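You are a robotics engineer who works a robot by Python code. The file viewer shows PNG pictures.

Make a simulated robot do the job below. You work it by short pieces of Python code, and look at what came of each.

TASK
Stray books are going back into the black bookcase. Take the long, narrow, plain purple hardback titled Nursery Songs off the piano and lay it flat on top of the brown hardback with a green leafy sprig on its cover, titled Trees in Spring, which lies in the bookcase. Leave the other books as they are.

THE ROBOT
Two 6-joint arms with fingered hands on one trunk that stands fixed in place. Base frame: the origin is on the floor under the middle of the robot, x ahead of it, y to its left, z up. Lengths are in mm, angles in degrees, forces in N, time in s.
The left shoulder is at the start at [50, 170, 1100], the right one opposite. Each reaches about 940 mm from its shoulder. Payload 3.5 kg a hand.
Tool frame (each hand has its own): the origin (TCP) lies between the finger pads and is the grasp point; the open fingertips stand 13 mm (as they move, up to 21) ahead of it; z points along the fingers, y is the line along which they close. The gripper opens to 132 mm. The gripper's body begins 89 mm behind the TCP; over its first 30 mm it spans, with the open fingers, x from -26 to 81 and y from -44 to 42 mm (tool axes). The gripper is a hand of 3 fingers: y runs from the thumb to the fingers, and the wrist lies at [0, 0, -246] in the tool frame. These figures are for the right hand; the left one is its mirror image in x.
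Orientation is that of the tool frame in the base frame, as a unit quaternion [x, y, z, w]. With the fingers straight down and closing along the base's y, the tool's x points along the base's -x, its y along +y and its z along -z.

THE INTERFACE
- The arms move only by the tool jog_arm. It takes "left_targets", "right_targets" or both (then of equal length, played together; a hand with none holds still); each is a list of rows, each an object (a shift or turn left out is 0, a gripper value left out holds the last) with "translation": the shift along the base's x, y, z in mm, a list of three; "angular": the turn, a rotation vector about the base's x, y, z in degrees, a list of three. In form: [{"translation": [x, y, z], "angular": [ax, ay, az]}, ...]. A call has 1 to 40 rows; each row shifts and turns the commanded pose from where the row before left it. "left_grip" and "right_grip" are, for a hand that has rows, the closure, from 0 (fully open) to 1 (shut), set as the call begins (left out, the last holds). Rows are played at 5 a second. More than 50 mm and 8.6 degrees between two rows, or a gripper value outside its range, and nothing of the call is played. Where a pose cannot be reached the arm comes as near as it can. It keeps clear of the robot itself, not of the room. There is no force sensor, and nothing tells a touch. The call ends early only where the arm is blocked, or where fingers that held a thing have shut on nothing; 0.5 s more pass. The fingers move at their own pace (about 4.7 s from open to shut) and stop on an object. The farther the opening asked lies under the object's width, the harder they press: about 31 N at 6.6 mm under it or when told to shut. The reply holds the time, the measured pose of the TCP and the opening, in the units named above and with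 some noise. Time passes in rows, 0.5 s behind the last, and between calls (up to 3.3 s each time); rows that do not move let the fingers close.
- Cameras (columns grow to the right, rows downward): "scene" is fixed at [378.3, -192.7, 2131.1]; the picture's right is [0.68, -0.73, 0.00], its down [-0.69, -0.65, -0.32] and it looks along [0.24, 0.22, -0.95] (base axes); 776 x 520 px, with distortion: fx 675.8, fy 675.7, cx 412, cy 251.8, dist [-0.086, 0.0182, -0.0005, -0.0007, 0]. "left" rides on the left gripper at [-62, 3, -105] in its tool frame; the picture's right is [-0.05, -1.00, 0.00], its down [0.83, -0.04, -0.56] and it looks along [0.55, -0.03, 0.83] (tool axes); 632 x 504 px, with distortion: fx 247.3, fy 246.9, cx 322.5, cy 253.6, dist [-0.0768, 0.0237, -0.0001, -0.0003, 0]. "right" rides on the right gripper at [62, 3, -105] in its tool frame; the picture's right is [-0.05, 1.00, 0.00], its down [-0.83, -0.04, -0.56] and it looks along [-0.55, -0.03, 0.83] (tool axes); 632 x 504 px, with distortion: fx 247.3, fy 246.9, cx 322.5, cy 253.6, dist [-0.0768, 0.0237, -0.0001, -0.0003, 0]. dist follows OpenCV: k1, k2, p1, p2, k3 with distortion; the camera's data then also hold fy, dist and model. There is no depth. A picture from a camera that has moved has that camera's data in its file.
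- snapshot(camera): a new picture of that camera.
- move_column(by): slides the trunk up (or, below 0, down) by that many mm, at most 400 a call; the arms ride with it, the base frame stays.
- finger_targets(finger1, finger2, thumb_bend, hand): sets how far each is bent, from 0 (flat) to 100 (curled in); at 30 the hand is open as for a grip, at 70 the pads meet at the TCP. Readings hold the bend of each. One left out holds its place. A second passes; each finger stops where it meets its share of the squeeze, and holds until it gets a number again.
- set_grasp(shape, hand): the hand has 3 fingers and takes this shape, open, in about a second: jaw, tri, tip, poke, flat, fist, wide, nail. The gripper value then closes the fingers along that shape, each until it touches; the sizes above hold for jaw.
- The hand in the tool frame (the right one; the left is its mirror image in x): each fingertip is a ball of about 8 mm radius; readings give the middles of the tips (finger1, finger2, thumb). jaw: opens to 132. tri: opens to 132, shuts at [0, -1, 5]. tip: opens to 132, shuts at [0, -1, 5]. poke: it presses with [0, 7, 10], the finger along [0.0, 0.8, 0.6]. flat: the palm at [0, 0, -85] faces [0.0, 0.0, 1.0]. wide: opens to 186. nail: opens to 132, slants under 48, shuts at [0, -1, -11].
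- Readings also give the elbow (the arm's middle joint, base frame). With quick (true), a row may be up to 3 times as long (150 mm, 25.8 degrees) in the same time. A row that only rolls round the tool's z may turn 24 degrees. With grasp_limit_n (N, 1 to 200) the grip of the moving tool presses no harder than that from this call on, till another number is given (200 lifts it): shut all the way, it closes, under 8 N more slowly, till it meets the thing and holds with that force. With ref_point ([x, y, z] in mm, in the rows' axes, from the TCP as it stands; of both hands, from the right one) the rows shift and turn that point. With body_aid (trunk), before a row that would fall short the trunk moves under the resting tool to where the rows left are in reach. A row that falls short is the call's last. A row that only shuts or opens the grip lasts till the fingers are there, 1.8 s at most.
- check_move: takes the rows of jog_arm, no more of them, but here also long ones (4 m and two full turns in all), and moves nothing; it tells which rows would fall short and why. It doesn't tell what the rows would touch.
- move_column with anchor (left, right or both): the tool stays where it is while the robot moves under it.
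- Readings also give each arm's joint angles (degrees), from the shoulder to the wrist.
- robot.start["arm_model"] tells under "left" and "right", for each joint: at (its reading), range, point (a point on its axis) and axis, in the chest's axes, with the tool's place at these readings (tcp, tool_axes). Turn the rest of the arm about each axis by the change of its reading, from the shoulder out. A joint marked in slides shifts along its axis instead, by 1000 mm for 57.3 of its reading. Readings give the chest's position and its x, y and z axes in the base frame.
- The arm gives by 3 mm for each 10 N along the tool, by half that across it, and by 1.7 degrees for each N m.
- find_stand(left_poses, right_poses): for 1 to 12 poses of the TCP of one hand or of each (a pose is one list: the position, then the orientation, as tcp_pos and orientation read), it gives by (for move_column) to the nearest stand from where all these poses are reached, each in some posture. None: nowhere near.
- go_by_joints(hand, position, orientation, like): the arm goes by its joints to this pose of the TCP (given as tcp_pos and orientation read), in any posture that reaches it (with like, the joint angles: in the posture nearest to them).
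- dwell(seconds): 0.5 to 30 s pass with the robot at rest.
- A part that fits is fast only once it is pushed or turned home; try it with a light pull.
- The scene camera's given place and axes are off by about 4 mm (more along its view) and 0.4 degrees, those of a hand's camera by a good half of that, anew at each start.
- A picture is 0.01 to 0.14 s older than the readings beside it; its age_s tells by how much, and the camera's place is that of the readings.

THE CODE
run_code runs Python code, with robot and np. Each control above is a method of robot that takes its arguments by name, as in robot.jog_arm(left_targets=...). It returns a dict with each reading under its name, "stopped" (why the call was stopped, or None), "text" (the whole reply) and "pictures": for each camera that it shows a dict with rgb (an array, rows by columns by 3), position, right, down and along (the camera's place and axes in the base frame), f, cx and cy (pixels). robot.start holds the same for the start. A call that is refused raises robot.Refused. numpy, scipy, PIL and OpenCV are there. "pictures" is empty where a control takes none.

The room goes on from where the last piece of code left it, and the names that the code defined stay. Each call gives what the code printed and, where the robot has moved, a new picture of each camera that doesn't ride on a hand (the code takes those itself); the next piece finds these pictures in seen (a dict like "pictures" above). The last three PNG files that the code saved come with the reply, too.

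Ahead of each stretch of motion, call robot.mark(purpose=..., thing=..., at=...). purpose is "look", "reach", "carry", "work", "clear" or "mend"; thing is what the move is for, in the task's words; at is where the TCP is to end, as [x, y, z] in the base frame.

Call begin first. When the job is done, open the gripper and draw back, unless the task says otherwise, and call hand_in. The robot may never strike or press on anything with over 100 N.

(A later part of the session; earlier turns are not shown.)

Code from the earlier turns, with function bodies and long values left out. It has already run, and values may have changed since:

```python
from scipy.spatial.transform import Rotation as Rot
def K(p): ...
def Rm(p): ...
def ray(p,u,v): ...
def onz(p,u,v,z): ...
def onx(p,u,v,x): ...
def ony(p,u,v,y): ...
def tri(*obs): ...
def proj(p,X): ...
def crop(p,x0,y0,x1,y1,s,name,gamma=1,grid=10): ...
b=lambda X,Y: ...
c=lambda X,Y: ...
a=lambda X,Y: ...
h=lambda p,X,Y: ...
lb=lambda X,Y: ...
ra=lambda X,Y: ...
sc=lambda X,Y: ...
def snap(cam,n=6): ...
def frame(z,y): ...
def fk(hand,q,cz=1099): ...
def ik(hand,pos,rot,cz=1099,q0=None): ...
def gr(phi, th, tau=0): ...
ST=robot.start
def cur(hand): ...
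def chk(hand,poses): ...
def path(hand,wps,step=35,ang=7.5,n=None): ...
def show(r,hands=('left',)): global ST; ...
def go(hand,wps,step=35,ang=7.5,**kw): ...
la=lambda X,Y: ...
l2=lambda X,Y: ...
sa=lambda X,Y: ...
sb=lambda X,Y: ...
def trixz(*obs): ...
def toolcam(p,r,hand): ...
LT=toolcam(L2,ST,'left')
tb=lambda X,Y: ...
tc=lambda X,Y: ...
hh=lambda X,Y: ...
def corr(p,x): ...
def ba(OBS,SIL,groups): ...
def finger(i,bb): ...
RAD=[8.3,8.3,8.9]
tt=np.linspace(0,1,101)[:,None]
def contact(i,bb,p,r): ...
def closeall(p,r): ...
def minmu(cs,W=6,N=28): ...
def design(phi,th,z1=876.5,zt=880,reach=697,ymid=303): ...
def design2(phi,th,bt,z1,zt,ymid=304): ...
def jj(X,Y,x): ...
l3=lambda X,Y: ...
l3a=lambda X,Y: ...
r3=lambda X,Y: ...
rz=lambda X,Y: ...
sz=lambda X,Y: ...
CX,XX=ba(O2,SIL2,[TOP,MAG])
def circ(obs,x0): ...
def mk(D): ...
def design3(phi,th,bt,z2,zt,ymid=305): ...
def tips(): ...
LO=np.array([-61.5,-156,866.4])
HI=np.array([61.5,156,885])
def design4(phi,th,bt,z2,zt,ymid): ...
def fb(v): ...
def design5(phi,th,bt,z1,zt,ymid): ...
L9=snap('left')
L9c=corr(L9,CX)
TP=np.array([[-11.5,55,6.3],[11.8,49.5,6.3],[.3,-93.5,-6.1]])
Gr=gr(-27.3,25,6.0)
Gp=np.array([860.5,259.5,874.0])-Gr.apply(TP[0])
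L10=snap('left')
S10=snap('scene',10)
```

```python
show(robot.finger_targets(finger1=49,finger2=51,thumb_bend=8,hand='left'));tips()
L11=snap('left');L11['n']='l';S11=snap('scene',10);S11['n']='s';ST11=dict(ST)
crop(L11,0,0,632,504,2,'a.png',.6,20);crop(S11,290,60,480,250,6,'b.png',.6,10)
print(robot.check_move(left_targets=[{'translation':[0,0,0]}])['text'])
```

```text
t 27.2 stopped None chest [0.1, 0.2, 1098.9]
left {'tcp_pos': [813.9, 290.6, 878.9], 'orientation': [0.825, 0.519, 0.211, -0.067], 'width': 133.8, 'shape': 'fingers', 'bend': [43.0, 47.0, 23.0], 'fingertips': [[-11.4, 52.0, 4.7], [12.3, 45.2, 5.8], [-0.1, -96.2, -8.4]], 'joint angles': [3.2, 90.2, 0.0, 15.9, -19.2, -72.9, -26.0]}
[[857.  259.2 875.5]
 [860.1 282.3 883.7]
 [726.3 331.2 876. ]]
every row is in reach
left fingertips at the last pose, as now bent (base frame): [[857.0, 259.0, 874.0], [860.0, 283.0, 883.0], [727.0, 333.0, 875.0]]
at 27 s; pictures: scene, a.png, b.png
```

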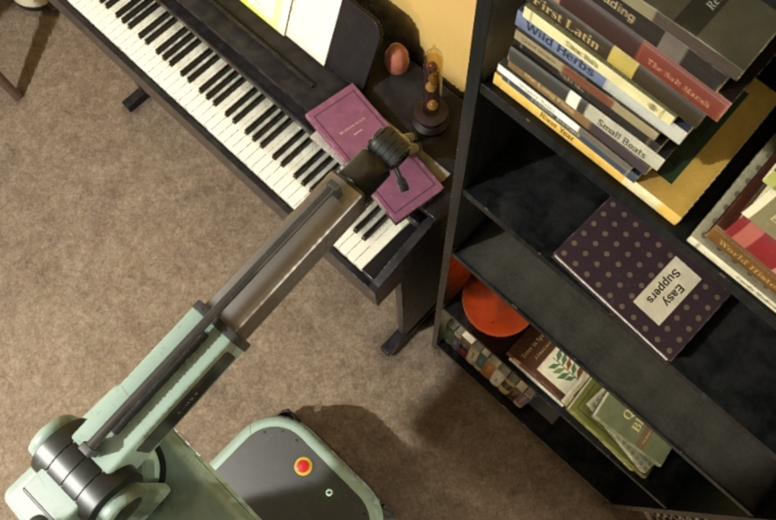

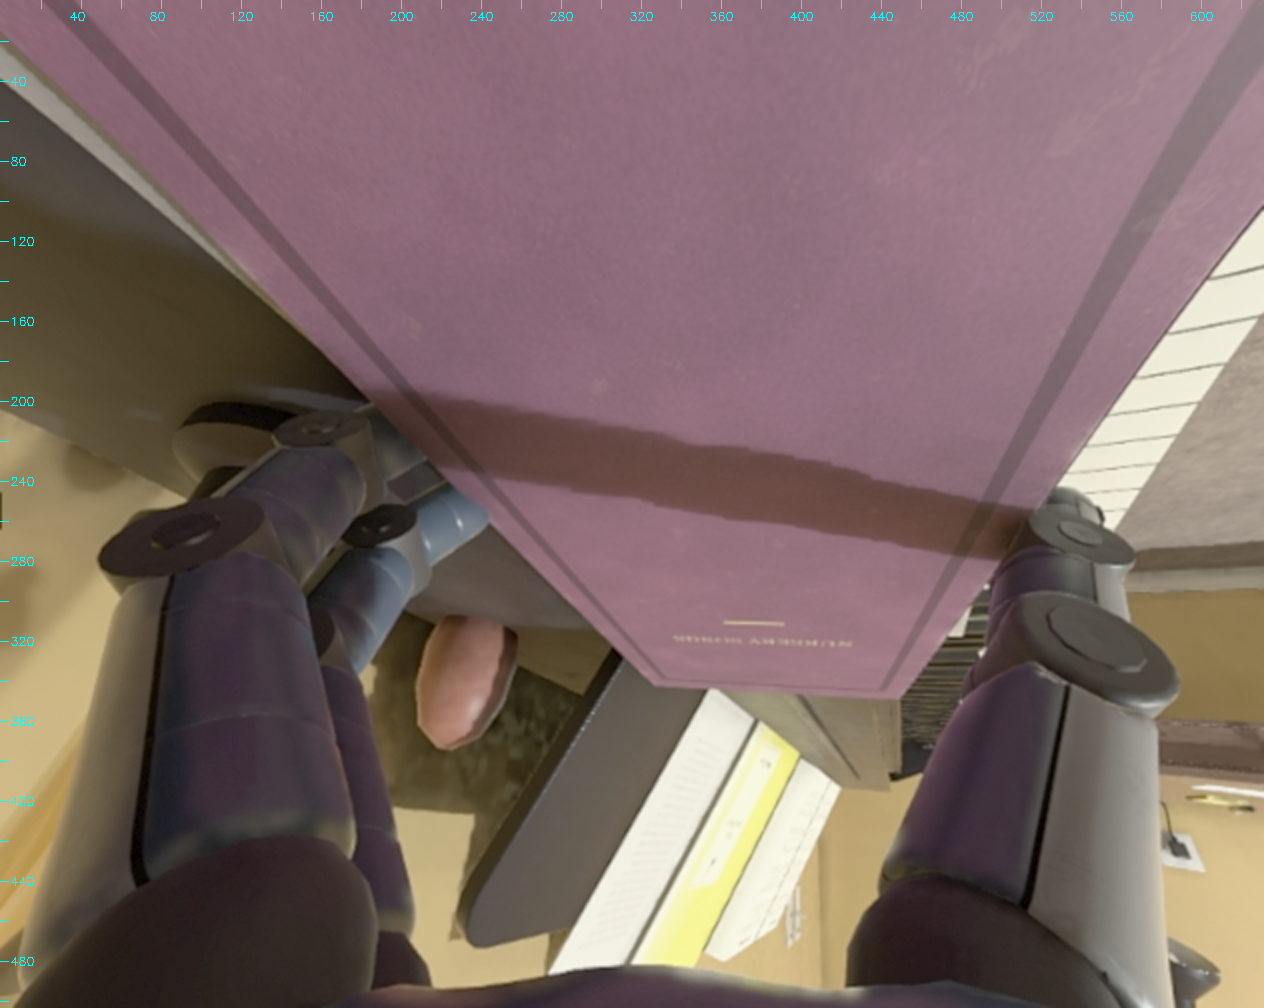

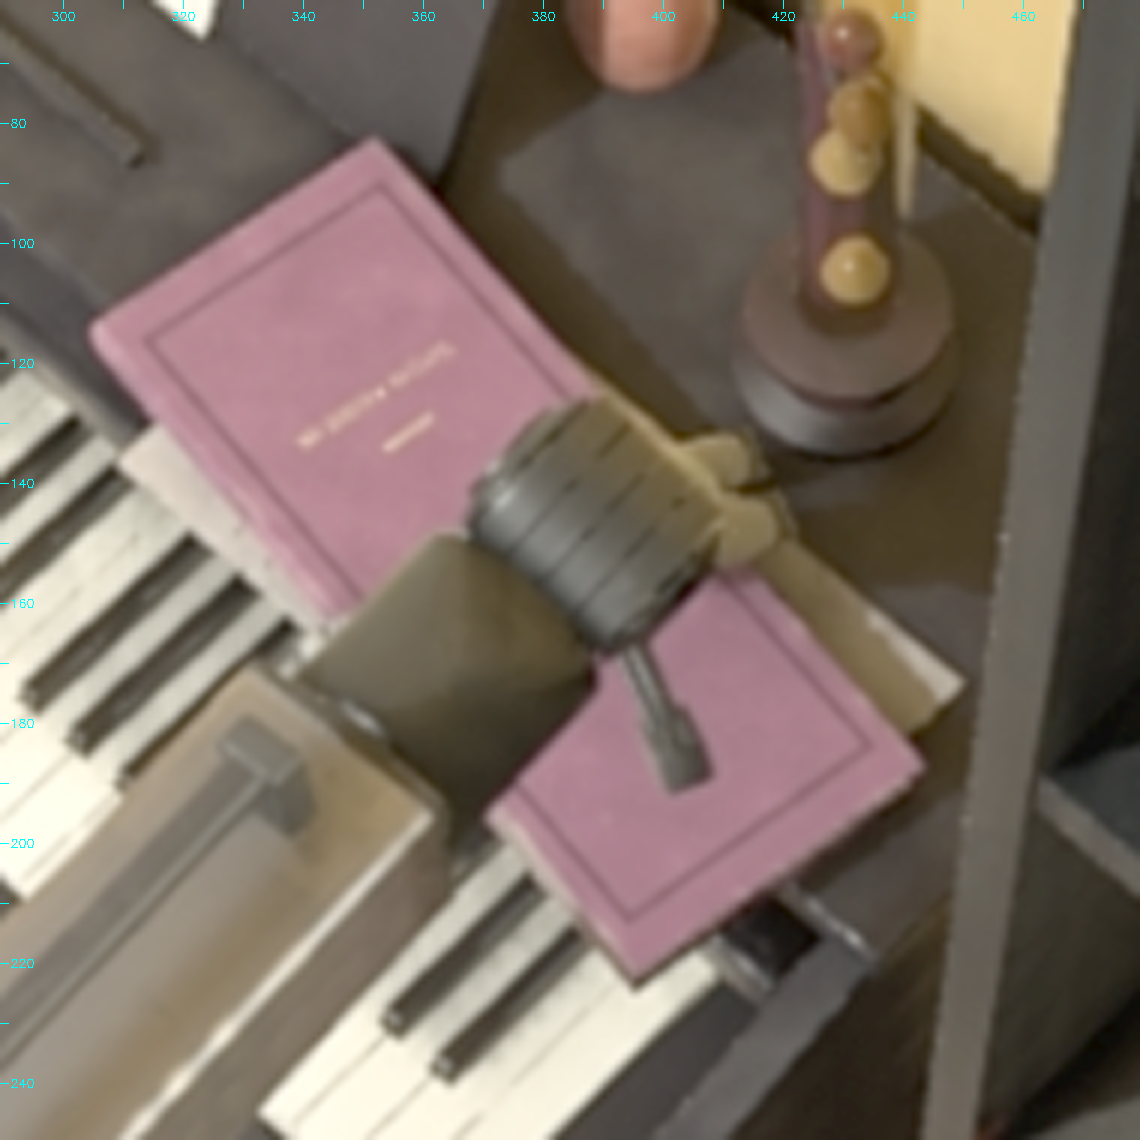

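```python
Sc=corr(S11,CX);L11c=corr(L11,CX)
C=np.array([onz(Sc,*a(*q)[1:],885) for q in [(150,340),(378,184),(869,745),(628,920)]]);print(C.round(1),C.mean(0))
ax=(C[0]+C[1]-C[2]-C[3]);yaw=np.degrees(np.arctan2(-ax[0],ax[1]));print('yaw',yaw)
print('fore',[onz(L11c,*hh(*q),884.5).round(1)[:2] for q in [(0,22),(428,461),(560,589),(655,685)]],'spine',[onz(L11c,*hh(*q),884.5).round(1)[:2] for q in [(1263,206),(1052,489),(901,699)]])
p,r=cur('left');Bw=np.r_[C.mean(0)[:2],866.4];BR=Rot.from_euler('z',yaw,degrees=True)
# tool pose in book frame (origin: middle of underside, y along the length)
TB_p,TB_r=BR.inv().apply(p-Bw),BR.inv()*r
print(TB_p,TB_p+TB_r.apply(ST['left_fingertips']),TB_p+TB_r.apply([0,0,-246]))
robot.mark(purpose='carry',thing='purple hardback Nursery Songs',at=[735,-255,594])
rows=[{'translation':[0,0,dz]} for dz in (2,3,4,5,5,3)]
t=robot.check_move(left_targets=rows)['text'];print(t)
if t.startswith('every'):
    show(robot.jog_arm(left_targets=rows));tips()
    L12=snap('left');L12['n']='l'
    crop(L12,0,0,632,504,2,'a.png',.6,20)
```

```text
[[770.3 459.8 885. ]
 [870.3 445.5 885. ]
 [826.9 168.3 885. ]
 [724.9 184.  885. ]] [798.08028069 314.41268751 885.        ]
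yaw -9.13018059462301
fore [array([838.2, 191.4]), array([851.3, 262.2]), array([860.7, 330.4]), array([882.1, 458.2])] spine [array([724.7, 252.7]), array([733. , 302.6]), array([760.9, 478.9])]
[ 19.39784274 -21.00074528  12.5       ] [[ 66.95355743 -45.15066686   9.1406416 ]
 [ 66.34442512 -21.87248565  17.31959247]
 [-73.50187777   5.19424156   9.58888444]] [ -35.46085505 -112.01393504  234.3628463 ]
every row is in reach
left fingertips at the last pose, as now bent (base frame): [[857.0, 259.0, 896.0], [860.0, 283.0, 905.0], [727.0, 333.0, 897.0]]
t 29.0 stopped None chest [0.2, 0.5, 1098.8]
left {'tcp_pos': [813.3, 291.8, 900.1], 'orientation': [0.827, 0.517, 0.21, -0.068], 'width': 120.4, 'shape': 'fingers', 'bend': [52.0, 51.0, 25.0], 'fingertips': [[-11.3, 36.9, 4.5], [12.4, 39.5, 5.1], [0.2, -96.9, -9.2]], 'joint angles': [3.3, 92.0, 0.0, 15.8, -19.0, -74.5, -27.1]}
[[842.9 267.1 895.2]
 [854.3 285.7 904.8]
 [725.2 333.1 898.3]]
at 29 s; pictures: scene, a.png
```

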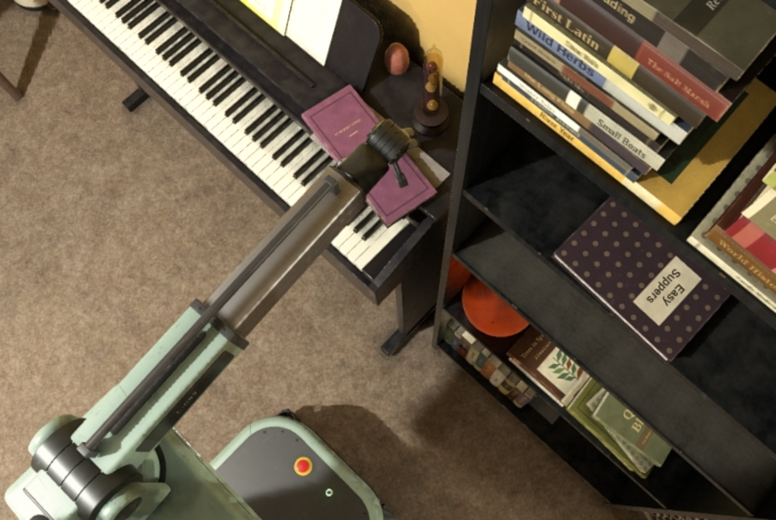

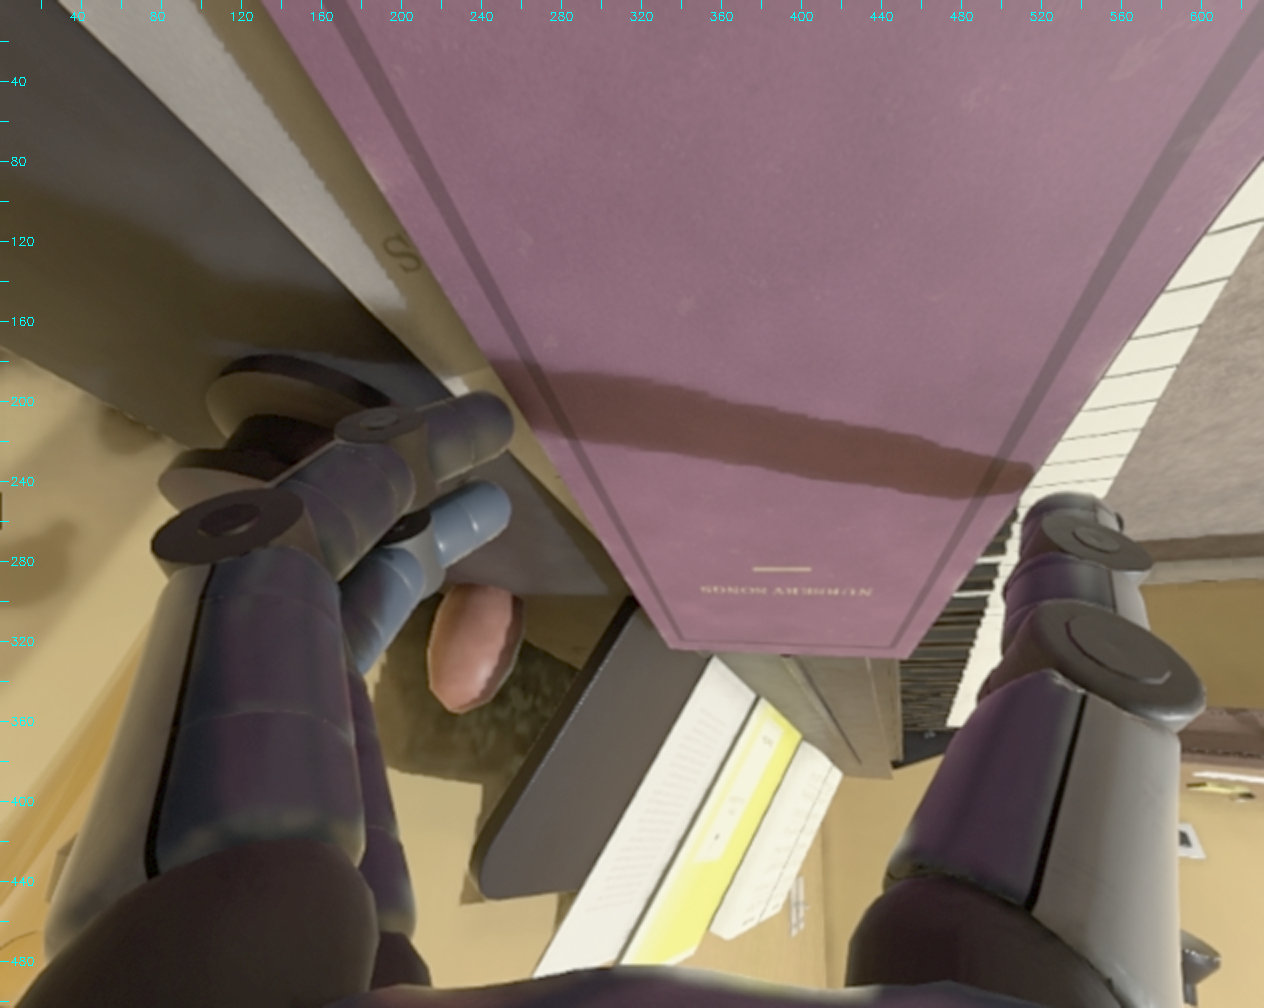

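```python
S12=snap('scene',10);S12['n']='s'
crop(S12,290,60,480,250,6,'b.png',.6,10)
L12c=corr(L12,CX)
for z in (883,885):
    print('fore',[onz(L12c,*hh(*q),z).round(1)[:2] for q in [(262,0),(484,358),(670,649)]],'spine',[onz(L12c,*hh(*q),z).round(1)[:2] for q in [(1263,158),(1035,468),(907,657)]])
print('mag far',[onz(L12c,*hh(*q),866.4).round(1)[:2] for q in [(60,0),(378,322),(600,558)]])
print(ST['text'])
R12=snap('right');crop(R12,540,380,632,504,8,'c.png',.7,10)
```

```text
fore [array([827.1, 198.3]), array([839.5, 257.2]), array([881.1, 466.9])] spine [array([712. , 264.6]), array([726.5, 330.7]), array([757.5, 488.8])]
fore [array([825.6, 198.5]), array([837.7, 256.1]), array([878.2, 460.6])] spine [array([713.3, 263.2]), array([727.4, 327.7]), array([757.7, 481.9])]
mag far [array([872. , 183.6]), array([874.2, 247.1]), array([883.1, 382.3])]
clock: 29.0
left_tcp_pos: [813.3, 291.8, 900.1]
left_orientation: [0.827, 0.517, 0.21, -0.068]
left_width: 120.4
left_shape: fingers
left_bend: [52.0, 51.0, 25.0]
left_fingertips: [[-11.3, 36.9, 4.5], [12.4, 39.5, 5.1], [0.2, -96.9, -9.2]]
left_joint angles: [3.3, 92.0, 0.0, 15.8, -19.0, -74.5, -27.1]
left_elbow: [642.5, 203.1, 1122.9]
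right_tcp_pos: [511.2, -499.2, 1020.3]
right_orientation: [-0.257, 0.966, -0.003, 0.002]
right_width: 131.8
right_shape: jaw
right_bend: [30.0, 30.0, 30.0]
right_fingertips: [[11.5, 73.4, 4.7], [-11.6, 74.2, 5.0], [0.0, -75.0, 4.0]]
right_joint angles: [35.5, 106.6, 0.0, 9.7, -0.1, -106.2, -155.3]
right_elbow: [432.9, -445.3, 1240.2]
left joints allow a turn about the tool's z of: [140.0, -200.0]
trunk travel left (down, up): [-585.0, 125.0]
chest position: [0.2, 0.5, 1098.8]
chest axes: [[1.0, 0.0, -0.0003], [0.0, 1.0, 0.0003], [0.0003, -0.0003, 1.0]]
at 29 s; pictures: b.png, c.png
```

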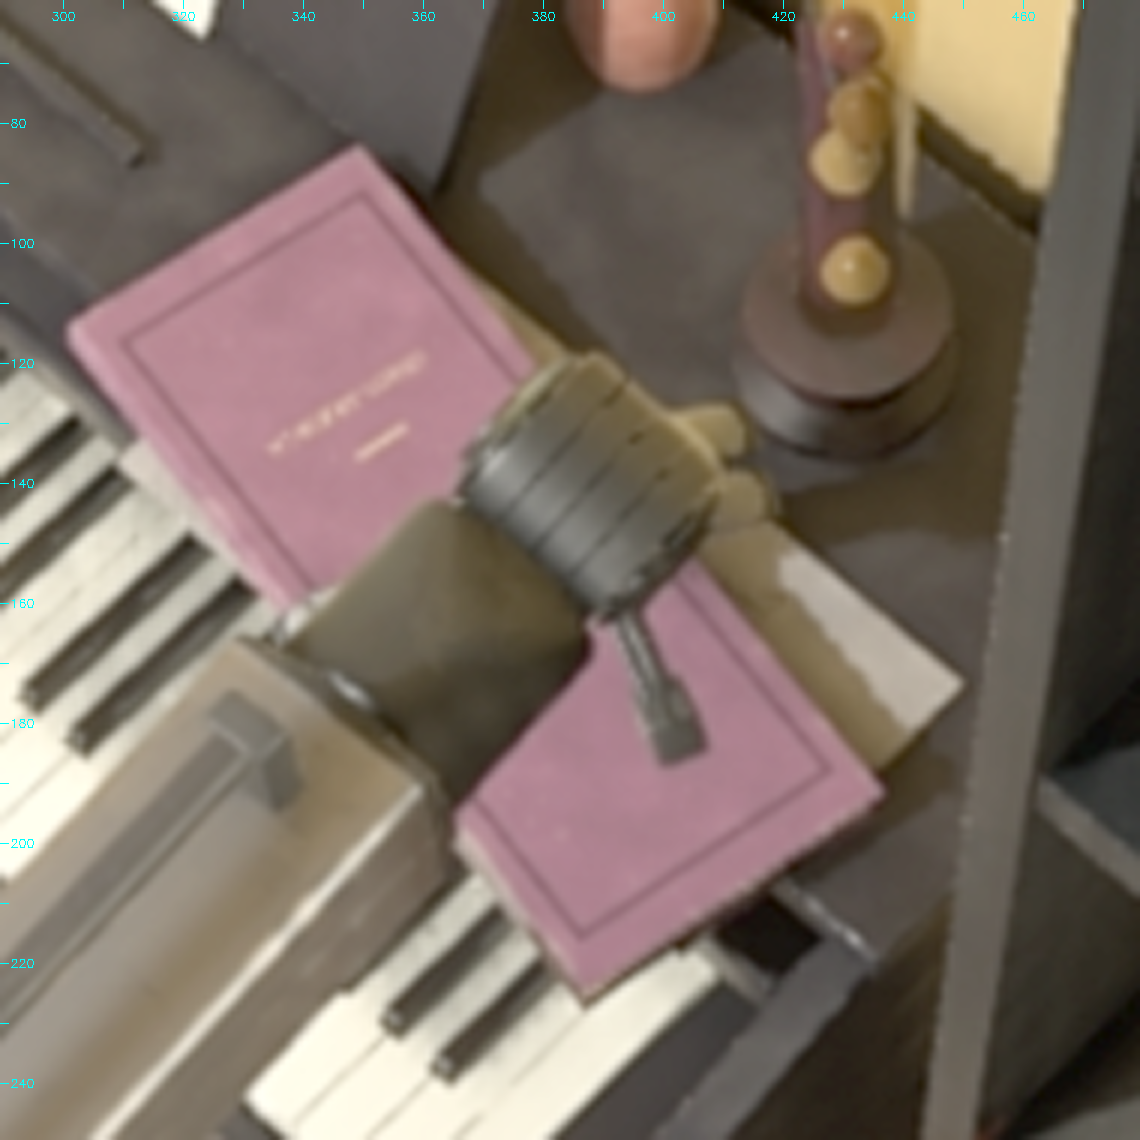

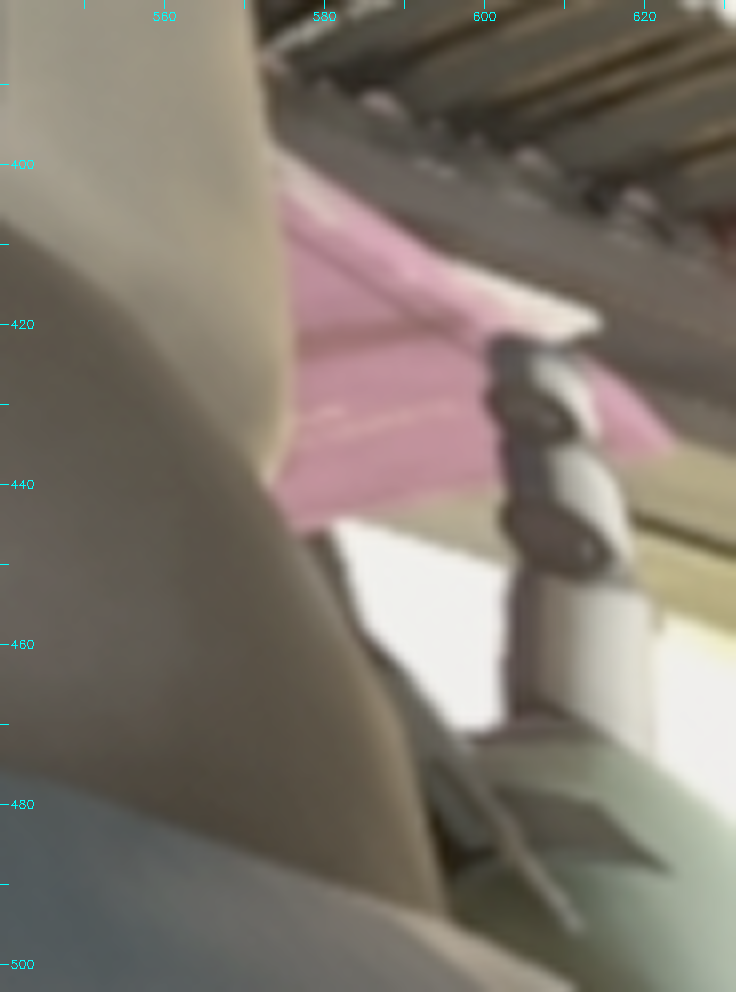

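```python
Sc=corr(S12,CX)
C=np.array([onz(Sc,*a(*q)[1:],885) for q in [(124,342),(361,192),(831,769),(582,936)]]);print(C.round(1),C.mean(0))
ax=(C[0]+C[1]-C[2]-C[3]);yaw=np.degrees(np.arctan2(-ax[0],ax[1]));print('yaw',yaw)
Bc=np.r_[C.mean(0)[:2],0];By=Rot.from_euler('z',yaw,degrees=True)
print('hand cam edges in book frame',[By.inv().apply(onz(L12c,*hh(*q),884.5)-Bc).round(1)[:2] for q in [(262,0),(484,358),(670,649),(1263,158),(1035,468),(907,657)]])
JT=np.array([[-12,74.3,5],[11.6,74.2,4.6],[-.4,-75,3.8]])
for phi,th,tau in [(-6,23,3),(-8,23,2.7),(-7,24,3),(-5,24,3.5)]:
    r=gr(phi,th,tau);p=np.array([0,-8,874.8])-r.apply([-12,68,5])*[0,0,1]-r.apply([0,0,4.5])*[1,1,0]
    cs=closeall(p,r);pw,rw=Bc+By.apply(p),By*r
    print(phi,th,pw.round(1),'reach',np.linalg.norm(pw+rw.apply([0,0,-246])-[50,169.8,1099.7]).round(1),[(round(c_[0],1),(Bc+By.apply(c_[3])).round(1)) for c_ in cs])
    print('   clear',[round(contact(i,30,p,r)[0],1) for i in range(3)],'gam',[round(np.degrees(np.arcsin(-c_[2][2]))) for c_ in cs],'mu',[round(minmu(cs,W),2).item() for W in(2.5,4.5,6.5)])
```

```text
[[763.5 466.  885. ]
 [863.8 447.7 885. ]
 [811.5 171.7 885. ]
 [710.3 191.3 885. ]] [787.27583255 319.16648297 885.        ]
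yaw -10.8475291043098
hand cam edges in book frame [array([  60.8, -111.2]), array([ 61.8, -52.1]), array([ 63.1, 157.7]), array([-62.5, -68.6]), array([-60.7,  -2.2]), array([-60.1, 155.9])]
-6 23 [785.1 309.7 880.5] reach 697.8 [(29.5, array([854.3, 279. , 875.6])), (32.9, array([855.4, 302. , 884.3])), (32.5, array([718. , 331.6, 873.2]))]
   clear [np.float64(-0.4), np.float64(4.3), np.float64(3.2)] gam [18, 11, 0] mu [0.25, 0.29, 0.37]
-8 23 [785.  309.7 880.9] reach 695.9 [(28.4, array([853.8, 276.2, 876. ])), (32.9, array([854.9, 299.6, 884.3])), (32.4, array([718.4, 334.1, 873.9]))]
   clear [np.float64(-1.2), np.float64(4.3), np.float64(3.1)] gam [19, 11, 0] mu [0.29, 0.32, 0.38]
-7 24 [785.  309.6 880.7] reach 694.8 [(28.9, array([854.2, 277.7, 875.8])), (32.9, array([855.1, 300.7, 884.6])), (32.5, array([718.2, 332.8, 873.4]))]
   clear [np.float64(-0.8), np.float64(4.4), np.float64(3.2)] gam [19, 12, 0] mu [0.28, 0.32, 0.39]
-5 24 [785.  309.6 880.1] reach 696.1 [(29.8, array([854.7, 280.4, 875.5])), (32.8, array([855.5, 303.1, 884.7])), (32.6, array([717.7, 330.4, 872.2]))]
   clear [np.float64(-0.1), np.float64(4.2), np.float64(3.3)] gam [19, 12, 0] mu [0.25, 0.3, 0.39]
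at 29 s; pictures: none, as the robot has not moved
```

```python
LTc=corr(LT,CX)
for nm,j2,j3,tip in [('th L11',jj(1103,640,-11),jj(1081,533,-10),(-96.2,-8.4)),('th L12',jj(1121,650,-11),jj(1098,539,-10),(-96.9,-9.2)),('th L6',jj(1087,634,-11),jj(1065,527,-10),(-92.9,-6.2)),('th L7',jj(1057,617,-11),jj(1029,515,-10),(-84.8,-1.1)),('th jaw',jj(1030,611,-11),jj(990,507,-10),(-75,3.8)),('th L10',jj(1135,657,-11),jj(1123,548,-10),(-97.6,-11.2)),
  ('f1 L11',jj(186,531,-22),jj(321,427,-21),(52,4.7)),('f1 L10',jj(203,524,-22),jj(322,423,-21),(55.8,6.6)),('f1 L12',jj(229,518,-22),jj(377,422,-21),(36.9,4.5)),('f1 jaw',jj(193,527,-22),jj(263,425,-21),(74.3,5))]:
    m=j3-j2;d=np.array(tip)-j3
    print(nm,j2.round(1),j3.round(1),np.degrees(np.arctan2(*m)).round(),np.linalg.norm(m).round(1),np.degrees(np.arctan2(*d)).round(),np.linalg.norm(d).round(1))
TT={'b':[0,4,14,30,44,70],'y':[100.5,96.,86.5,75,52,9],'z':[-13.3,-9.5,-2,3.8,4.5,4],'a':[33,30,24,16,-13,-70]}
FT={'b':[0,30,38,44,70],'y':[98,74.4,61.1,50.9,8],'z':[-9,4.8,5.3,5.6,5],'a':[28,15,-3,-16,-66]}
FM=[mk(FT),mk(FT),mk(TT)]
for phi,th,bt,zt in [(0,23,14,864),(0,23,14,860),(0,23,8,860),(-3,23,10,861),(-3,23,6,858),(0,23,6,858),(-3,23,18,862),(-5,23,10,861)]:
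    p,r,tau=design5(phi,th,bt,874.6,zt,-6);cs=closeall(p,r);pw,rw=Bc+By.apply(p),By*r
    if cs is None: continue
    print(phi,th,pw.round(1),round(tau,2),'reach',np.linalg.norm(pw+rw.apply([0,0,-246])-[50,169.8,1099.7]).round(1),[(round(c_[0],1),(Bc+By.apply(c_[3])).round(1)) for c_ in cs])
    print('   gam',[round(np.degrees(np.arcsin(-c_[2][2]))) for c_ in cs],'mu',[round(minmu(cs,W),2).item() for W in(2.5,4.5,6.5)])
    Rz=Rot.from_euler('z',-90,degrees=True);w=np.array([760,-230,0])+Rz.apply(p+r.apply([0,0,-246]));print('   place reach',np.linalg.norm(w[:2]-[50,170]).round(),[(np.array([760,-230,581-866.4])+Rz.apply(c_[3])).round() for c_ in cs])
```

```text
th L11 [-63.8 -55.4] [-82.8 -28. ] -35.0 33.4 -34.0 23.7
th L12 [-65.  -57.1] [-84.9 -29.7] -36.0 33.8 -30.0 23.8
th L6 [-62.2 -54.3] [-80.9 -26.1] -34.0 33.8 -31.0 23.3
th L7 [-60.  -51.1] [-76.  -22.4] -29.0 32.9 -23.0 23.0
th jaw [-56.5 -49.9] [-69.1 -19.9] -23.0 32.5 -14.0 24.5
th L10 [-66.  -58.3] [-87.7 -32.3] -40.0 33.9 -25.0 23.3
f1 L11 [ 56.8 -51.9] [ 58.  -19.1] 2.0 32.9 -14.0 24.5
f1 L10 [ 55.8 -50.3] [ 58.8 -17.4] 5.0 33.1 -7.0 24.2
f1 L12 [ 53.5 -48.9] [ 49.1 -16.2] -8.0 32.9 -30.0 24.0
f1 jaw [ 56.6 -51. ] [ 68.9 -19. ] 21.0 34.4 13.0 24.6
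0 23 [794.4 311.  874.9] 8.49 reach 695.6 [(37.7, array([854. , 290.5, 874.6])), (37.4, array([857.2, 312.3, 884. ])), (14.0, array([710. , 326.4, 864. ]))]
   gam [6, 7, 8] mu [0.25, 0.35, 0.45]
   place reach 714.0 [array([ 744., -301.,  589.]), array([ 766., -300.,  599.]), array([ 753., -153.,  579.])]
0 23 [794.6 311.  873.2] 10.02 reach 690.0 [(37.5, array([854.4, 290.4, 874.6])), (37.3, array([857.3, 312.3, 883.9])), (14.0, array([710.5, 326.3, 860. ]))]
   gam [9, 8, 0] mu [0.25, 0.35, 0.46]
   place reach 711.0 [array([ 744., -301.,  589.]), array([ 766., -300.,  599.]), array([ 753., -153.,  575.])]
0 23 [799.8 310.9 872.9] 11.74 reach 688.7 [(41.5, array([853.1, 291.6, 874.6])), (40.4, array([857.3, 313.3, 884.2])), (8.0, array([709.5, 325.6, 860. ]))]
   gam [0, 3, 0] mu [0.15, 0.25, 0.35]
   place reach 711.0 [array([ 745., -300.,  589.]), array([ 767., -300.,  599.]), array([ 752., -152.,  575.])]
-3 23 [798.3 310.  873.3] 10.74 reach 686.7 [(39.9, array([853. , 287.3, 874.6])), (40.0, array([856.5, 309.2, 883.8])), (10.0, array([710.9, 329.6, 861. ]))]
   gam [4, 4, 0] mu [0.19, 0.29, 0.39]
   place reach 710.0 [array([ 741., -301.,  589.]), array([ 763., -300.,  598.]), array([ 756., -153.,  576.])]
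-3 23 [802.  309.7 872.1] 13.06 reach 681.9 [(42.6, array([852.4, 288.1, 874.6])), (42.0, array([856.6, 309.8, 884. ])), (6.0, array([710.6, 329. , 858. ]))]
   gam [0, 1, 0] mu [0.1, 0.2, 0.3]
   place reach 708.0 [array([ 742., -300.,  589.]), array([ 764., -300.,  599.]), array([ 755., -153.,  573.])]
0 23 [801.7 310.8 872.1] 13.07 reach 685.7 [(42.6, array([853.1, 291.9, 874.6])), (41.3, array([857.3, 313.6, 884.3])), (6.0, array([709.5, 325.3, 858. ]))]
   gam [0, 2, 0] mu [0.19, 0.29, 0.38]
   place reach 709.0 [array([ 746., -300.,  589.]), array([ 768., -300.,  599.]), array([ 751., -152.,  573.])]
-3 23 [792.4 310.7 874. ] 8.63 reach 688.7 [(35.2, array([854.7, 286. , 874.6])), (36.5, array([856.7, 308.3, 883.5])), (18.0, array([712. , 330.3, 862. ]))]
   gam [14, 10, 0] mu [0.3, 0.41, 0.51]
   place reach 711.0 [array([ 740., -303.,  589.]), array([ 762., -300.,  598.]), array([ 757., -154.,  577.])]
-5 23 [798.4 309.4 873.2] 10.69 reach 684.2 [(39.6, array([852.9, 284.7, 874.6])), (40.3, array([856.1, 306.7, 883.6])), (10.0, array([711.6, 332. , 861. ]))]
   gam [6, 4, 0] mu [0.19, 0.29, 0.39]
   place reach 710.0 [array([ 738., -301.,  589.]), array([ 761., -300.,  598.]), array([ 758., -153.,  576.])]
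at 29 s; pictures: none, as the robot has not moved
```

```python
MID=[([0,30,38,44,52,70],[36,21,8,1,-8,-25])]*2+[([0,4,14,30,44,70],[40,36,30,23,2,-25])]
def contact(i,bb,p,r):
    t,j=finger(i,bb);an=np.radians(np.interp(bb,*MID[i]));j2=j-33.5*np.array([0,(-1 if i==2 else 1)*np.sin(an),np.cos(an)])
    pts=p+r.apply(np.vstack([t+tt*(j-t),j+tt*(j2-j)]));cp=np.clip(pts,LO,HI if i<2 else HI-[0,0,5]);d=np.linalg.norm(cp-pts,axis=1);k=d.argmin()
    return d[k]-RAD[i],cp[k],(cp[k]-pts[k])/max(d[k],1e-9),pts[0]
cs=closeall(TB_p+[0,0,866.4],TB_r);print('failed grip',[round(c_[0]) for c_ in cs],[round(np.degrees(np.arcsin(-c_[2][2]))) for c_ in cs],minmu(cs,4.5),minmu(cs,4.5,12))
for phi,th,bt,zt in [(-3,23,30,866),(-6,23,30,868),(-6,23,26,866),(-9,23,30,871),(-12,23,30,873),(-15,23,30,874.5),(-12,23,32,874.5),(-9,23,32,873),(-6,23,32,870),(-13,26,31,874.5),(-6,26,30,869)]:
    p,r,tau=design5(phi,th,bt,874.6,zt,-3);cs=closeall(p,r);pw,rw=Bc+By.apply(p),By*r
    if cs is None: continue
    print(phi,th,pw.round(1),round(tau,2),'reach',np.linalg.norm(pw+rw.apply([0,0,-246])-[50,169.8,1099.7]).round(1),[(round(c_[0],1),(Bc+By.apply(c_[3])).round(1).tolist()) for c_ in cs])
    Rz=Rot.from_euler('z',-90,degrees=True);w=np.array([760,-230,0])+Rz.apply(p+r.apply([0,0,-246]))
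    print('   gam',[round(np.degrees(np.arcsin(-c_[2][2]))) for c_ in cs],'mu',[round(minmu(cs,W),2).item() for W in(2.5,4.5,6.5)],'place reach',np.linalg.norm(w[:2]-[50,170]).round(),[(np.array([760,-230,581-866.4])+Rz.apply(c_[3])).round().tolist() for c_ in cs])
```

```text
failed grip [41, 45, 5] [3, 0, 18] 0.573220244611398 0.692131998070535
-3 23 [796.7 312.1 877.7] 6.27 reach 701.9 [(39.0, [852.9, 289.0, 874.6]), (39.3, [856.8, 310.8, 883.9]), (15.8, [714.3, 331.9, 869.6])]
   gam [1, 2, 17] mu [0.41, 0.45, 0.49] place reach 719.0 [[743.0, -300.0, 589.0], [765.0, -300.0, 598.0], [759.0, -156.0, 584.0]]
-6 23 [797.1 311.6 878.5] 5.39 reach 701.1 [(38.7, [852.5, 285.5, 874.6]), (39.9, [856.1, 307.5, 883.7]), (16.0, [715.8, 335.7, 871.7])]
   gam [3, 1, 18] mu [0.43, 0.47, 0.51] place reach 719.0 [[739.0, -300.0, 589.0], [761.0, -300.0, 598.0], [763.0, -157.0, 586.0]]
-6 23 [789.7 313.8 876.3] 5.99 reach 691.7 [(31.7, [856.1, 284.1, 874.6]), (34.8, [856.7, 307.1, 883.2]), (26.0, [716.1, 337.0, 866.0])]
   gam [21, 13, 12] mu [0.33, 0.37, 0.45] place reach 715.0 [[739.0, -304.0, 589.0], [761.0, -300.0, 598.0], [764.0, -157.0, 581.0]]
-9 23 [797.5 311.1 879.8] 4.09 reach 701.9 [(38.3, [852.0, 281.9, 874.6]), (40.4, [855.5, 304.2, 883.6]), (16.1, [717.5, 339.5, 874.9])]
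   gam [4, 0, 17] mu [0.42, 0.46, 0.5] place reach 720.0 [[736.0, -301.0, 589.0], [758.0, -300.0, 598.0], [767.0, -158.0, 590.0]]
-12 23 [798.  310.6 880.7] 3.21 reach 701.3 [(37.7, [851.6, 278.3, 874.6]), (40.9, [854.9, 301.0, 883.5]), (15.3, [719.0, 343.3, 877.3])]
   gam [6, 0, 18] mu [0.47, 0.51, 0.55] place reach 720.0 [[732.0, -301.0, 589.0], [755.0, -300.0, 598.0], [771.0, -158.0, 592.0]]
-15 23 [798.6 310.1 881.3] 2.55 reach 700.1 [(37.1, [851.3, 274.6, 874.6]), (41.3, [854.3, 297.8, 883.5]), (13.9, [720.3, 347.1, 879.4])]
   gam [8, 0, 17] mu [0.5, 0.54, 0.57] place reach 720.0 [[728.0, -301.0, 589.0], [752.0, -300.0, 598.0], [775.0, -159.0, 594.0]]
-12 23 [798.  310.9 881.3] 2.61 reach 703.5 [(37.8, [851.5, 278.6, 874.6]), (40.9, [854.9, 301.3, 883.6]), (15.9, [719.4, 343.5, 878.7])]
   gam [4, 0, 17] mu [0.46, 0.5, 0.53] place reach 722.0 [[732.0, -301.0, 589.0], [755.0, -300.0, 598.0], [771.0, -159.0, 593.0]]
-9 23 [797.5 311.4 880.7] 3.28 reach 704.9 [(38.3, [851.9, 282.2, 874.6]), (40.4, [855.5, 304.4, 883.7]), (16.9, [718.0, 339.6, 876.7])]
   gam [3, 0, 17] mu [0.43, 0.47, 0.51] place reach 722.0 [[736.0, -300.0, 589.0], [758.0, -300.0, 598.0], [767.0, -158.0, 591.0]]
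-6 23 [797.1 311.8 879.3] 4.62 reach 704.0 [(38.7, [852.3, 285.7, 874.6]), (39.9, [856.1, 307.6, 883.7]), (16.8, [716.3, 335.8, 873.5])]
   gam [3, 0, 18] mu [0.42, 0.46, 0.5] place reach 721.0 [[739.0, -300.0, 589.0], [762.0, -300.0, 598.0], [763.0, -157.0, 588.0]]
-13 26 [798.2 310.4 881.6] 2.81 reach 696.2 [(37.5, [851.7, 277.5, 874.6]), (41.0, [854.6, 299.9, 884.7]), (15.3, [719.6, 344.4, 878.7])]
   gam [7, 0, 17] mu [0.47, 0.51, 0.55] place reach 710.0 [[731.0, -301.0, 589.0], [754.0, -300.0, 599.0], [772.0, -159.0, 593.0]]
-6 26 [796.9 311.4 879.2] 5.19 reach 698.0 [(38.7, [852.5, 285.8, 874.6]), (39.8, [856.1, 307.3, 884.9]), (16.4, [715.9, 335.4, 872.5])]
   gam [3, 1, 17] mu [0.41, 0.46, 0.5] place reach 709.0 [[739.0, -300.0, 589.0], [761.0, -300.0, 599.0], [763.0, -157.0, 587.0]]
at 29 s; pictures: none, as the robot has not moved
```

```python
res=[]
for th in (24,):
  for phi in (-3,-7,-11,-15):
    for tau in (2,4,6,8):
      for w0 in (0,3,6):
        r=gr(phi,th,tau);p=np.array([w0,-4,878.])
        for it in range(3):
            cs=closeall(p,r)
            if cs is None: break
            p[2]+=874.6-cs[0][3][2];p[1]+=-3-(cs[0][1][1]+cs[1][1][1]+2*cs[2][1][1])/4
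        cs=closeall(p,r)
        if cs is None: continue
        pw,rw=Bc+By.apply(p),By*r;reach=np.linalg.norm(pw+rw.apply([0,0,-246])-[50,169.8,1099.7])
        if reach<697: res.append((round(minmu(cs,4.5,22),2),th,phi,tau,w0,round(reach),[round(c_[0]) for c_ in cs],[round(np.degrees(np.arcsin(-c_[2][2]))) for c_ in cs],cs[2][3].round(1).tolist(),pw.round(1).tolist()))
for q in sorted(res)[:22]: print(q)
```

```text
(np.float64(0.36), 24, -3, 6, 3, 696, [32, 34, 27], [18, 12, 12], [-73.5, 5.6, 866.1], [790.3, 319.1, 876.6])
(np.float64(0.37), 24, -7, 4, 3, 697, [31, 35, 28], [19, 12, 11], [-72.5, 9.7, 870.8], [790.1, 317.8, 878.9])
(np.float64(0.37), 24, -7, 8, 6, 686, [33, 36, 21], [20, 12, 12], [-74.1, 11.0, 862.6], [793.4, 319.0, 874.4])
(np.float64(0.39), 24, -3, 8, 6, 692, [35, 36, 21], [15, 11, 13], [-74.6, 5.7, 863.0], [793.4, 319.3, 874.8])
(np.float64(0.4), 24, -3, 8, 3, 689, [32, 34, 25], [21, 15, 11], [-74.1, 6.6, 861.1], [790.5, 320.3, 874.0])
(np.float64(0.41), 24, -11, 6, 6, 687, [32, 37, 21], [21, 10, 12], [-73.1, 15.3, 867.4], [793.1, 317.7, 876.5])
(np.float64(0.41), 24, -7, 6, 6, 693, [34, 37, 22], [16, 10, 13], [-73.4, 10.0, 867.6], [793.1, 317.9, 876.9])
(np.float64(0.42), 24, -11, 4, 6, 694, [32, 37, 23], [19, 7, 12], [-72.3, 14.1, 872.4], [792.9, 316.4, 879.1])
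(np.float64(0.43), 24, -7, 6, 3, 690, [31, 35, 27], [22, 14, 10], [-73.1, 10.8, 865.8], [790.3, 319.0, 876.2])
(np.float64(0.46), 24, -11, 8, 6, 680, [32, 36, 20], [24, 14, 9], [-73.7, 16.5, 862.2], [793.3, 318.9, 873.9])
(np.float64(0.46), 24, -3, 6, 0, 693, [29, 32, 31], [24, 19, 8], [-72.8, 6.4, 864.3], [787.5, 320.1, 875.5])
(np.float64(0.47), 24, -11, 4, 3, 691, [29, 35, 27], [24, 13, 10], [-72.3, 15.1, 870.4], [790.1, 317.9, 878.2])
(np.float64(0.48), 24, -7, 4, 0, 694, [27, 33, 31], [25, 17, 9], [-72.1, 10.6, 868.7], [787.3, 319.3, 877.3])
(np.float64(0.5), 24, -15, 2, 6, 694, [31, 37, 23], [21, 8, 13], [-71.2, 18.1, 877.4], [792.6, 315.0, 881.3])
(np.float64(0.5), 24, -11, 2, 0, 695, [25, 33, 31], [24, 16, 8], [-71.5, 15.0, 872.8], [787.2, 318.7, 878.9])
(np.float64(0.5), 24, -3, 8, 0, 686, [28, 32, 30], [26, 20, 16], [-73.7, 8.0, 858.5], [787.8, 321.7, 872.4])
(np.float64(0.51), 24, -15, 4, 6, 688, [30, 37, 21], [25, 10, 11], [-72.1, 19.4, 872.4], [792.8, 316.2, 878.7])
(np.float64(0.51), 24, -7, 8, 3, 683, [30, 34, 25], [27, 16, 9], [-73.5, 12.0, 860.7], [790.5, 320.3, 873.5])
(np.float64(0.52), 24, -7, 6, 0, 687, [26, 32, 31], [27, 19, 7], [-72.6, 12.0, 863.0], [787.6, 320.6, 874.2])
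(np.float64(0.53), 24, -11, 6, 3, 684, [28, 34, 26], [27, 15, 9], [-72.9, 16.3, 865.0], [790.3, 319.2, 875.2])
(np.float64(0.56), 24, -15, 2, 3, 692, [26, 35, 26], [26, 14, 11], [-71.6, 19.6, 874.5], [790.0, 317.2, 879.4])
(np.float64(0.56), 24, -15, 6, 6, 682, [30, 36, 20], [28, 13, 10], [-72.8, 20.7, 867.2], [793.1, 317.6, 875.9])
at 29 s; pictures: none, as the robot has not moved
```

```python
rb=gr(-6,24,5.2);pb=np.array([4.5,-2,877.6]);cs=closeall(pb,rb)
print([(round(c_[0],1),c_[3].round(1),c_[1].round(1)) for c_ in cs],minmu(cs,4.5,22),[round(contact(i,bb,pb,rb)[0],1) for i,bb in enumerate([26,33,18])])
Gp,Gr=Bc+By.apply(pb),By*rb;print(Gp,np.linalg.norm(Gp+Gr.apply([0,0,-246])-[50,169.8,1099.7]))
robot.mark(purpose='mend',thing='new grip on the purple hardback Nursery Songs',at=[float(round(v)) for v in Gp])
go('left',[(Gp+[0,0,26],Gr)],step=12,ang=4)
show(robot.finger_targets(finger1=26,finger2=32,thumb_bend=17,hand='left'));tips()
L13=snap('left');L13['n']='l'
crop(L13,0,0,632,504,2,'a.png',.6,20)
```

```text
[(32.9, array([ 73.4, -18.2, 874.5]), array([ 61.5, -23.7, 885. ])), (35.7, array([ 70.2,   4.2, 883.7]), array([ 61.5,   3.1, 885. ])), (25.0, array([-73.1,   7. , 868.7]), array([-61.5,   0.9, 880. ]))] 0.3714476178955624 [np.float64(5.8), np.float64(4.0), np.float64(4.7)]
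[791.31903199 316.3553376  877.6       ] 695.1440305882413
t 30.4 stopped None chest [0.2, 0.5, 1098.9]
left {'tcp_pos': [792.0, 315.7, 903.5], 'orientation': [0.779, 0.59, 0.194, -0.09], 'width': 118.6, 'shape': 'fingers', 'bend': [52.0, 51.0, 30.0], 'fingertips': [[-11.3, 36.9, 4.5], [12.9, 38.9, 5.3], [0.1, -94.8, -8.2]], 'joint angles': [4.6, 92.4, 0.0, 15.7, -20.9, -79.1, -18.8]}
t 31.8 stopped None chest [0.2, 0.5, 1098.9]
left {'tcp_pos': [792.0, 315.7, 903.7], 'orientation': [0.778, 0.59, 0.194, -0.089], 'width': 149.6, 'shape': 'fingers', 'bend': [28.0, 32.0, 25.0], 'fingertips': [[-12.0, 75.8, 4.0], [12.4, 69.9, 4.5], [-0.3, -87.6, -3.4]], 'joint angles': [4.6, 92.4, 0.0, 15.7, -20.9, -79.1, -18.7]}
[[862.3 284.8 902. ]
 [862.4 308.2 911. ]
 [707.7 339.3 898.7]]
at 32 s; pictures: scene, a.png
```

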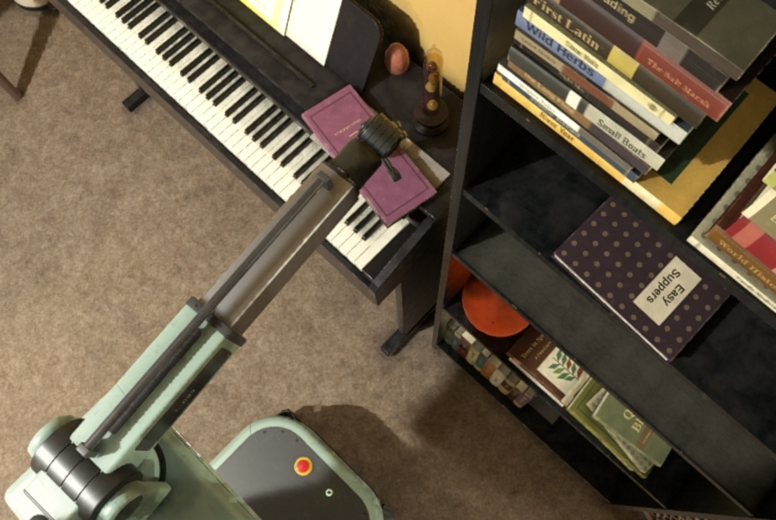

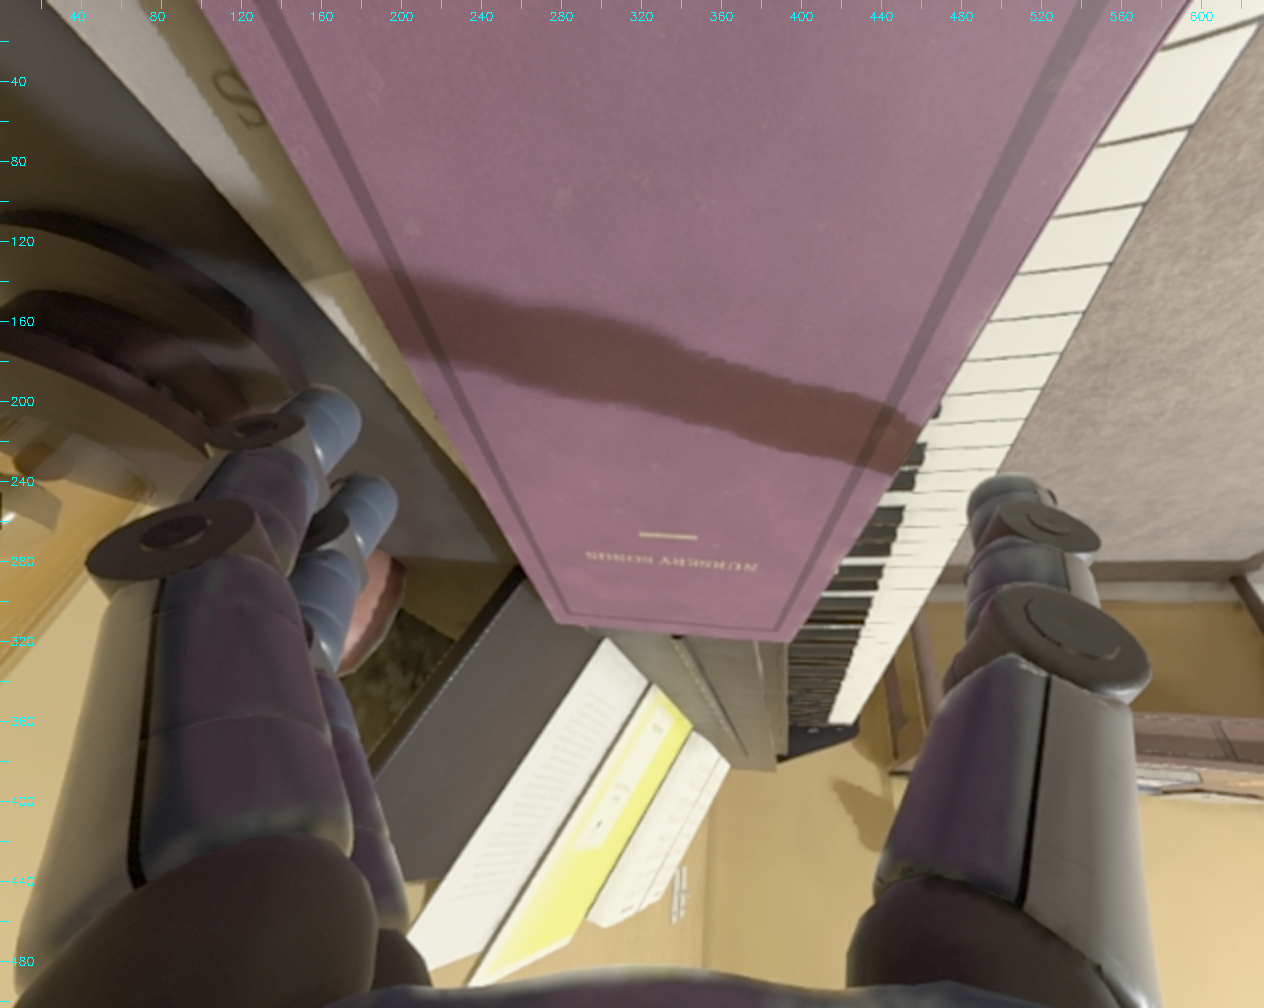

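```python
L13c=corr(L13,CX)
print('edges in book frame',[By.inv().apply(onz(L13c,*hh(*q),884.5)-Bc).round(1)[:2] for q in [(212,0),(435,416),(556,623),(1192,0),(922,430),(790,642)]])
go('left',[(Gp+[0,0,-.3],Gr)],step=7)
def tipsb():
    p,r=cur('left');print('tips in book frame',By.inv().apply(p+r.apply(ST['left_fingertips'])-Bc).round(1).tolist())
tipsb()
show(robot.finger_targets(thumb_bend=26,hand='left'));tipsb()
L14=snap('left');L14['n']='l'
crop(L14,0,0,632,504,2,'a.png',.6,20)
```

```text
edges in book frame [array([ 57.4, -83.2]), array([60.5, -3.3]), array([ 61.8, 155.2]), array([-62.8, -77.8]), array([-62. ,  -5.5]), array([-60.5, 154.6])]
t 33.3 stopped None chest [0.2, 0.5, 1098.9]
left {'tcp_pos': [791.0, 318.3, 878.8], 'orientation': [0.778, 0.59, 0.194, -0.089], 'width': 152.6, 'shape': 'fingers', 'bend': [26.0, 32.0, 18.0], 'fingertips': [[-12.5, 79.5, 3.6], [12.4, 69.9, 4.5], [-0.3, -87.6, -3.4]], 'joint angles': [4.7, 90.2, 0.0, 15.7, -21.1, -77.1, -18.0]}
tips in book frame [[82.3, -18.3, 877.6], [74.3, 5.8, 886.1], [-83.4, 7.2, 873.8]]
t 34.2 stopped None chest [0.2, 0.5, 1098.9]
left {'tcp_pos': [790.9, 318.4, 878.6], 'orientation': [0.778, 0.59, 0.194, -0.089], 'width': 143.8, 'shape': 'fingers', 'bend': [26.0, 32.0, 22.0], 'fingertips': [[-12.5, 79.5, 3.6], [12.4, 69.9, 4.5], [-0.7, -79.7, 1.9]], 'joint angles': [4.7, 90.2, 0.0, 15.7, -21.1, -77.1, -18.0]}
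tips in book frame [[82.2, -18.2, 877.4], [74.2, 5.9, 885.9], [-75.1, 8.2, 869.4]]
at 34 s; pictures: scene, a.png
```

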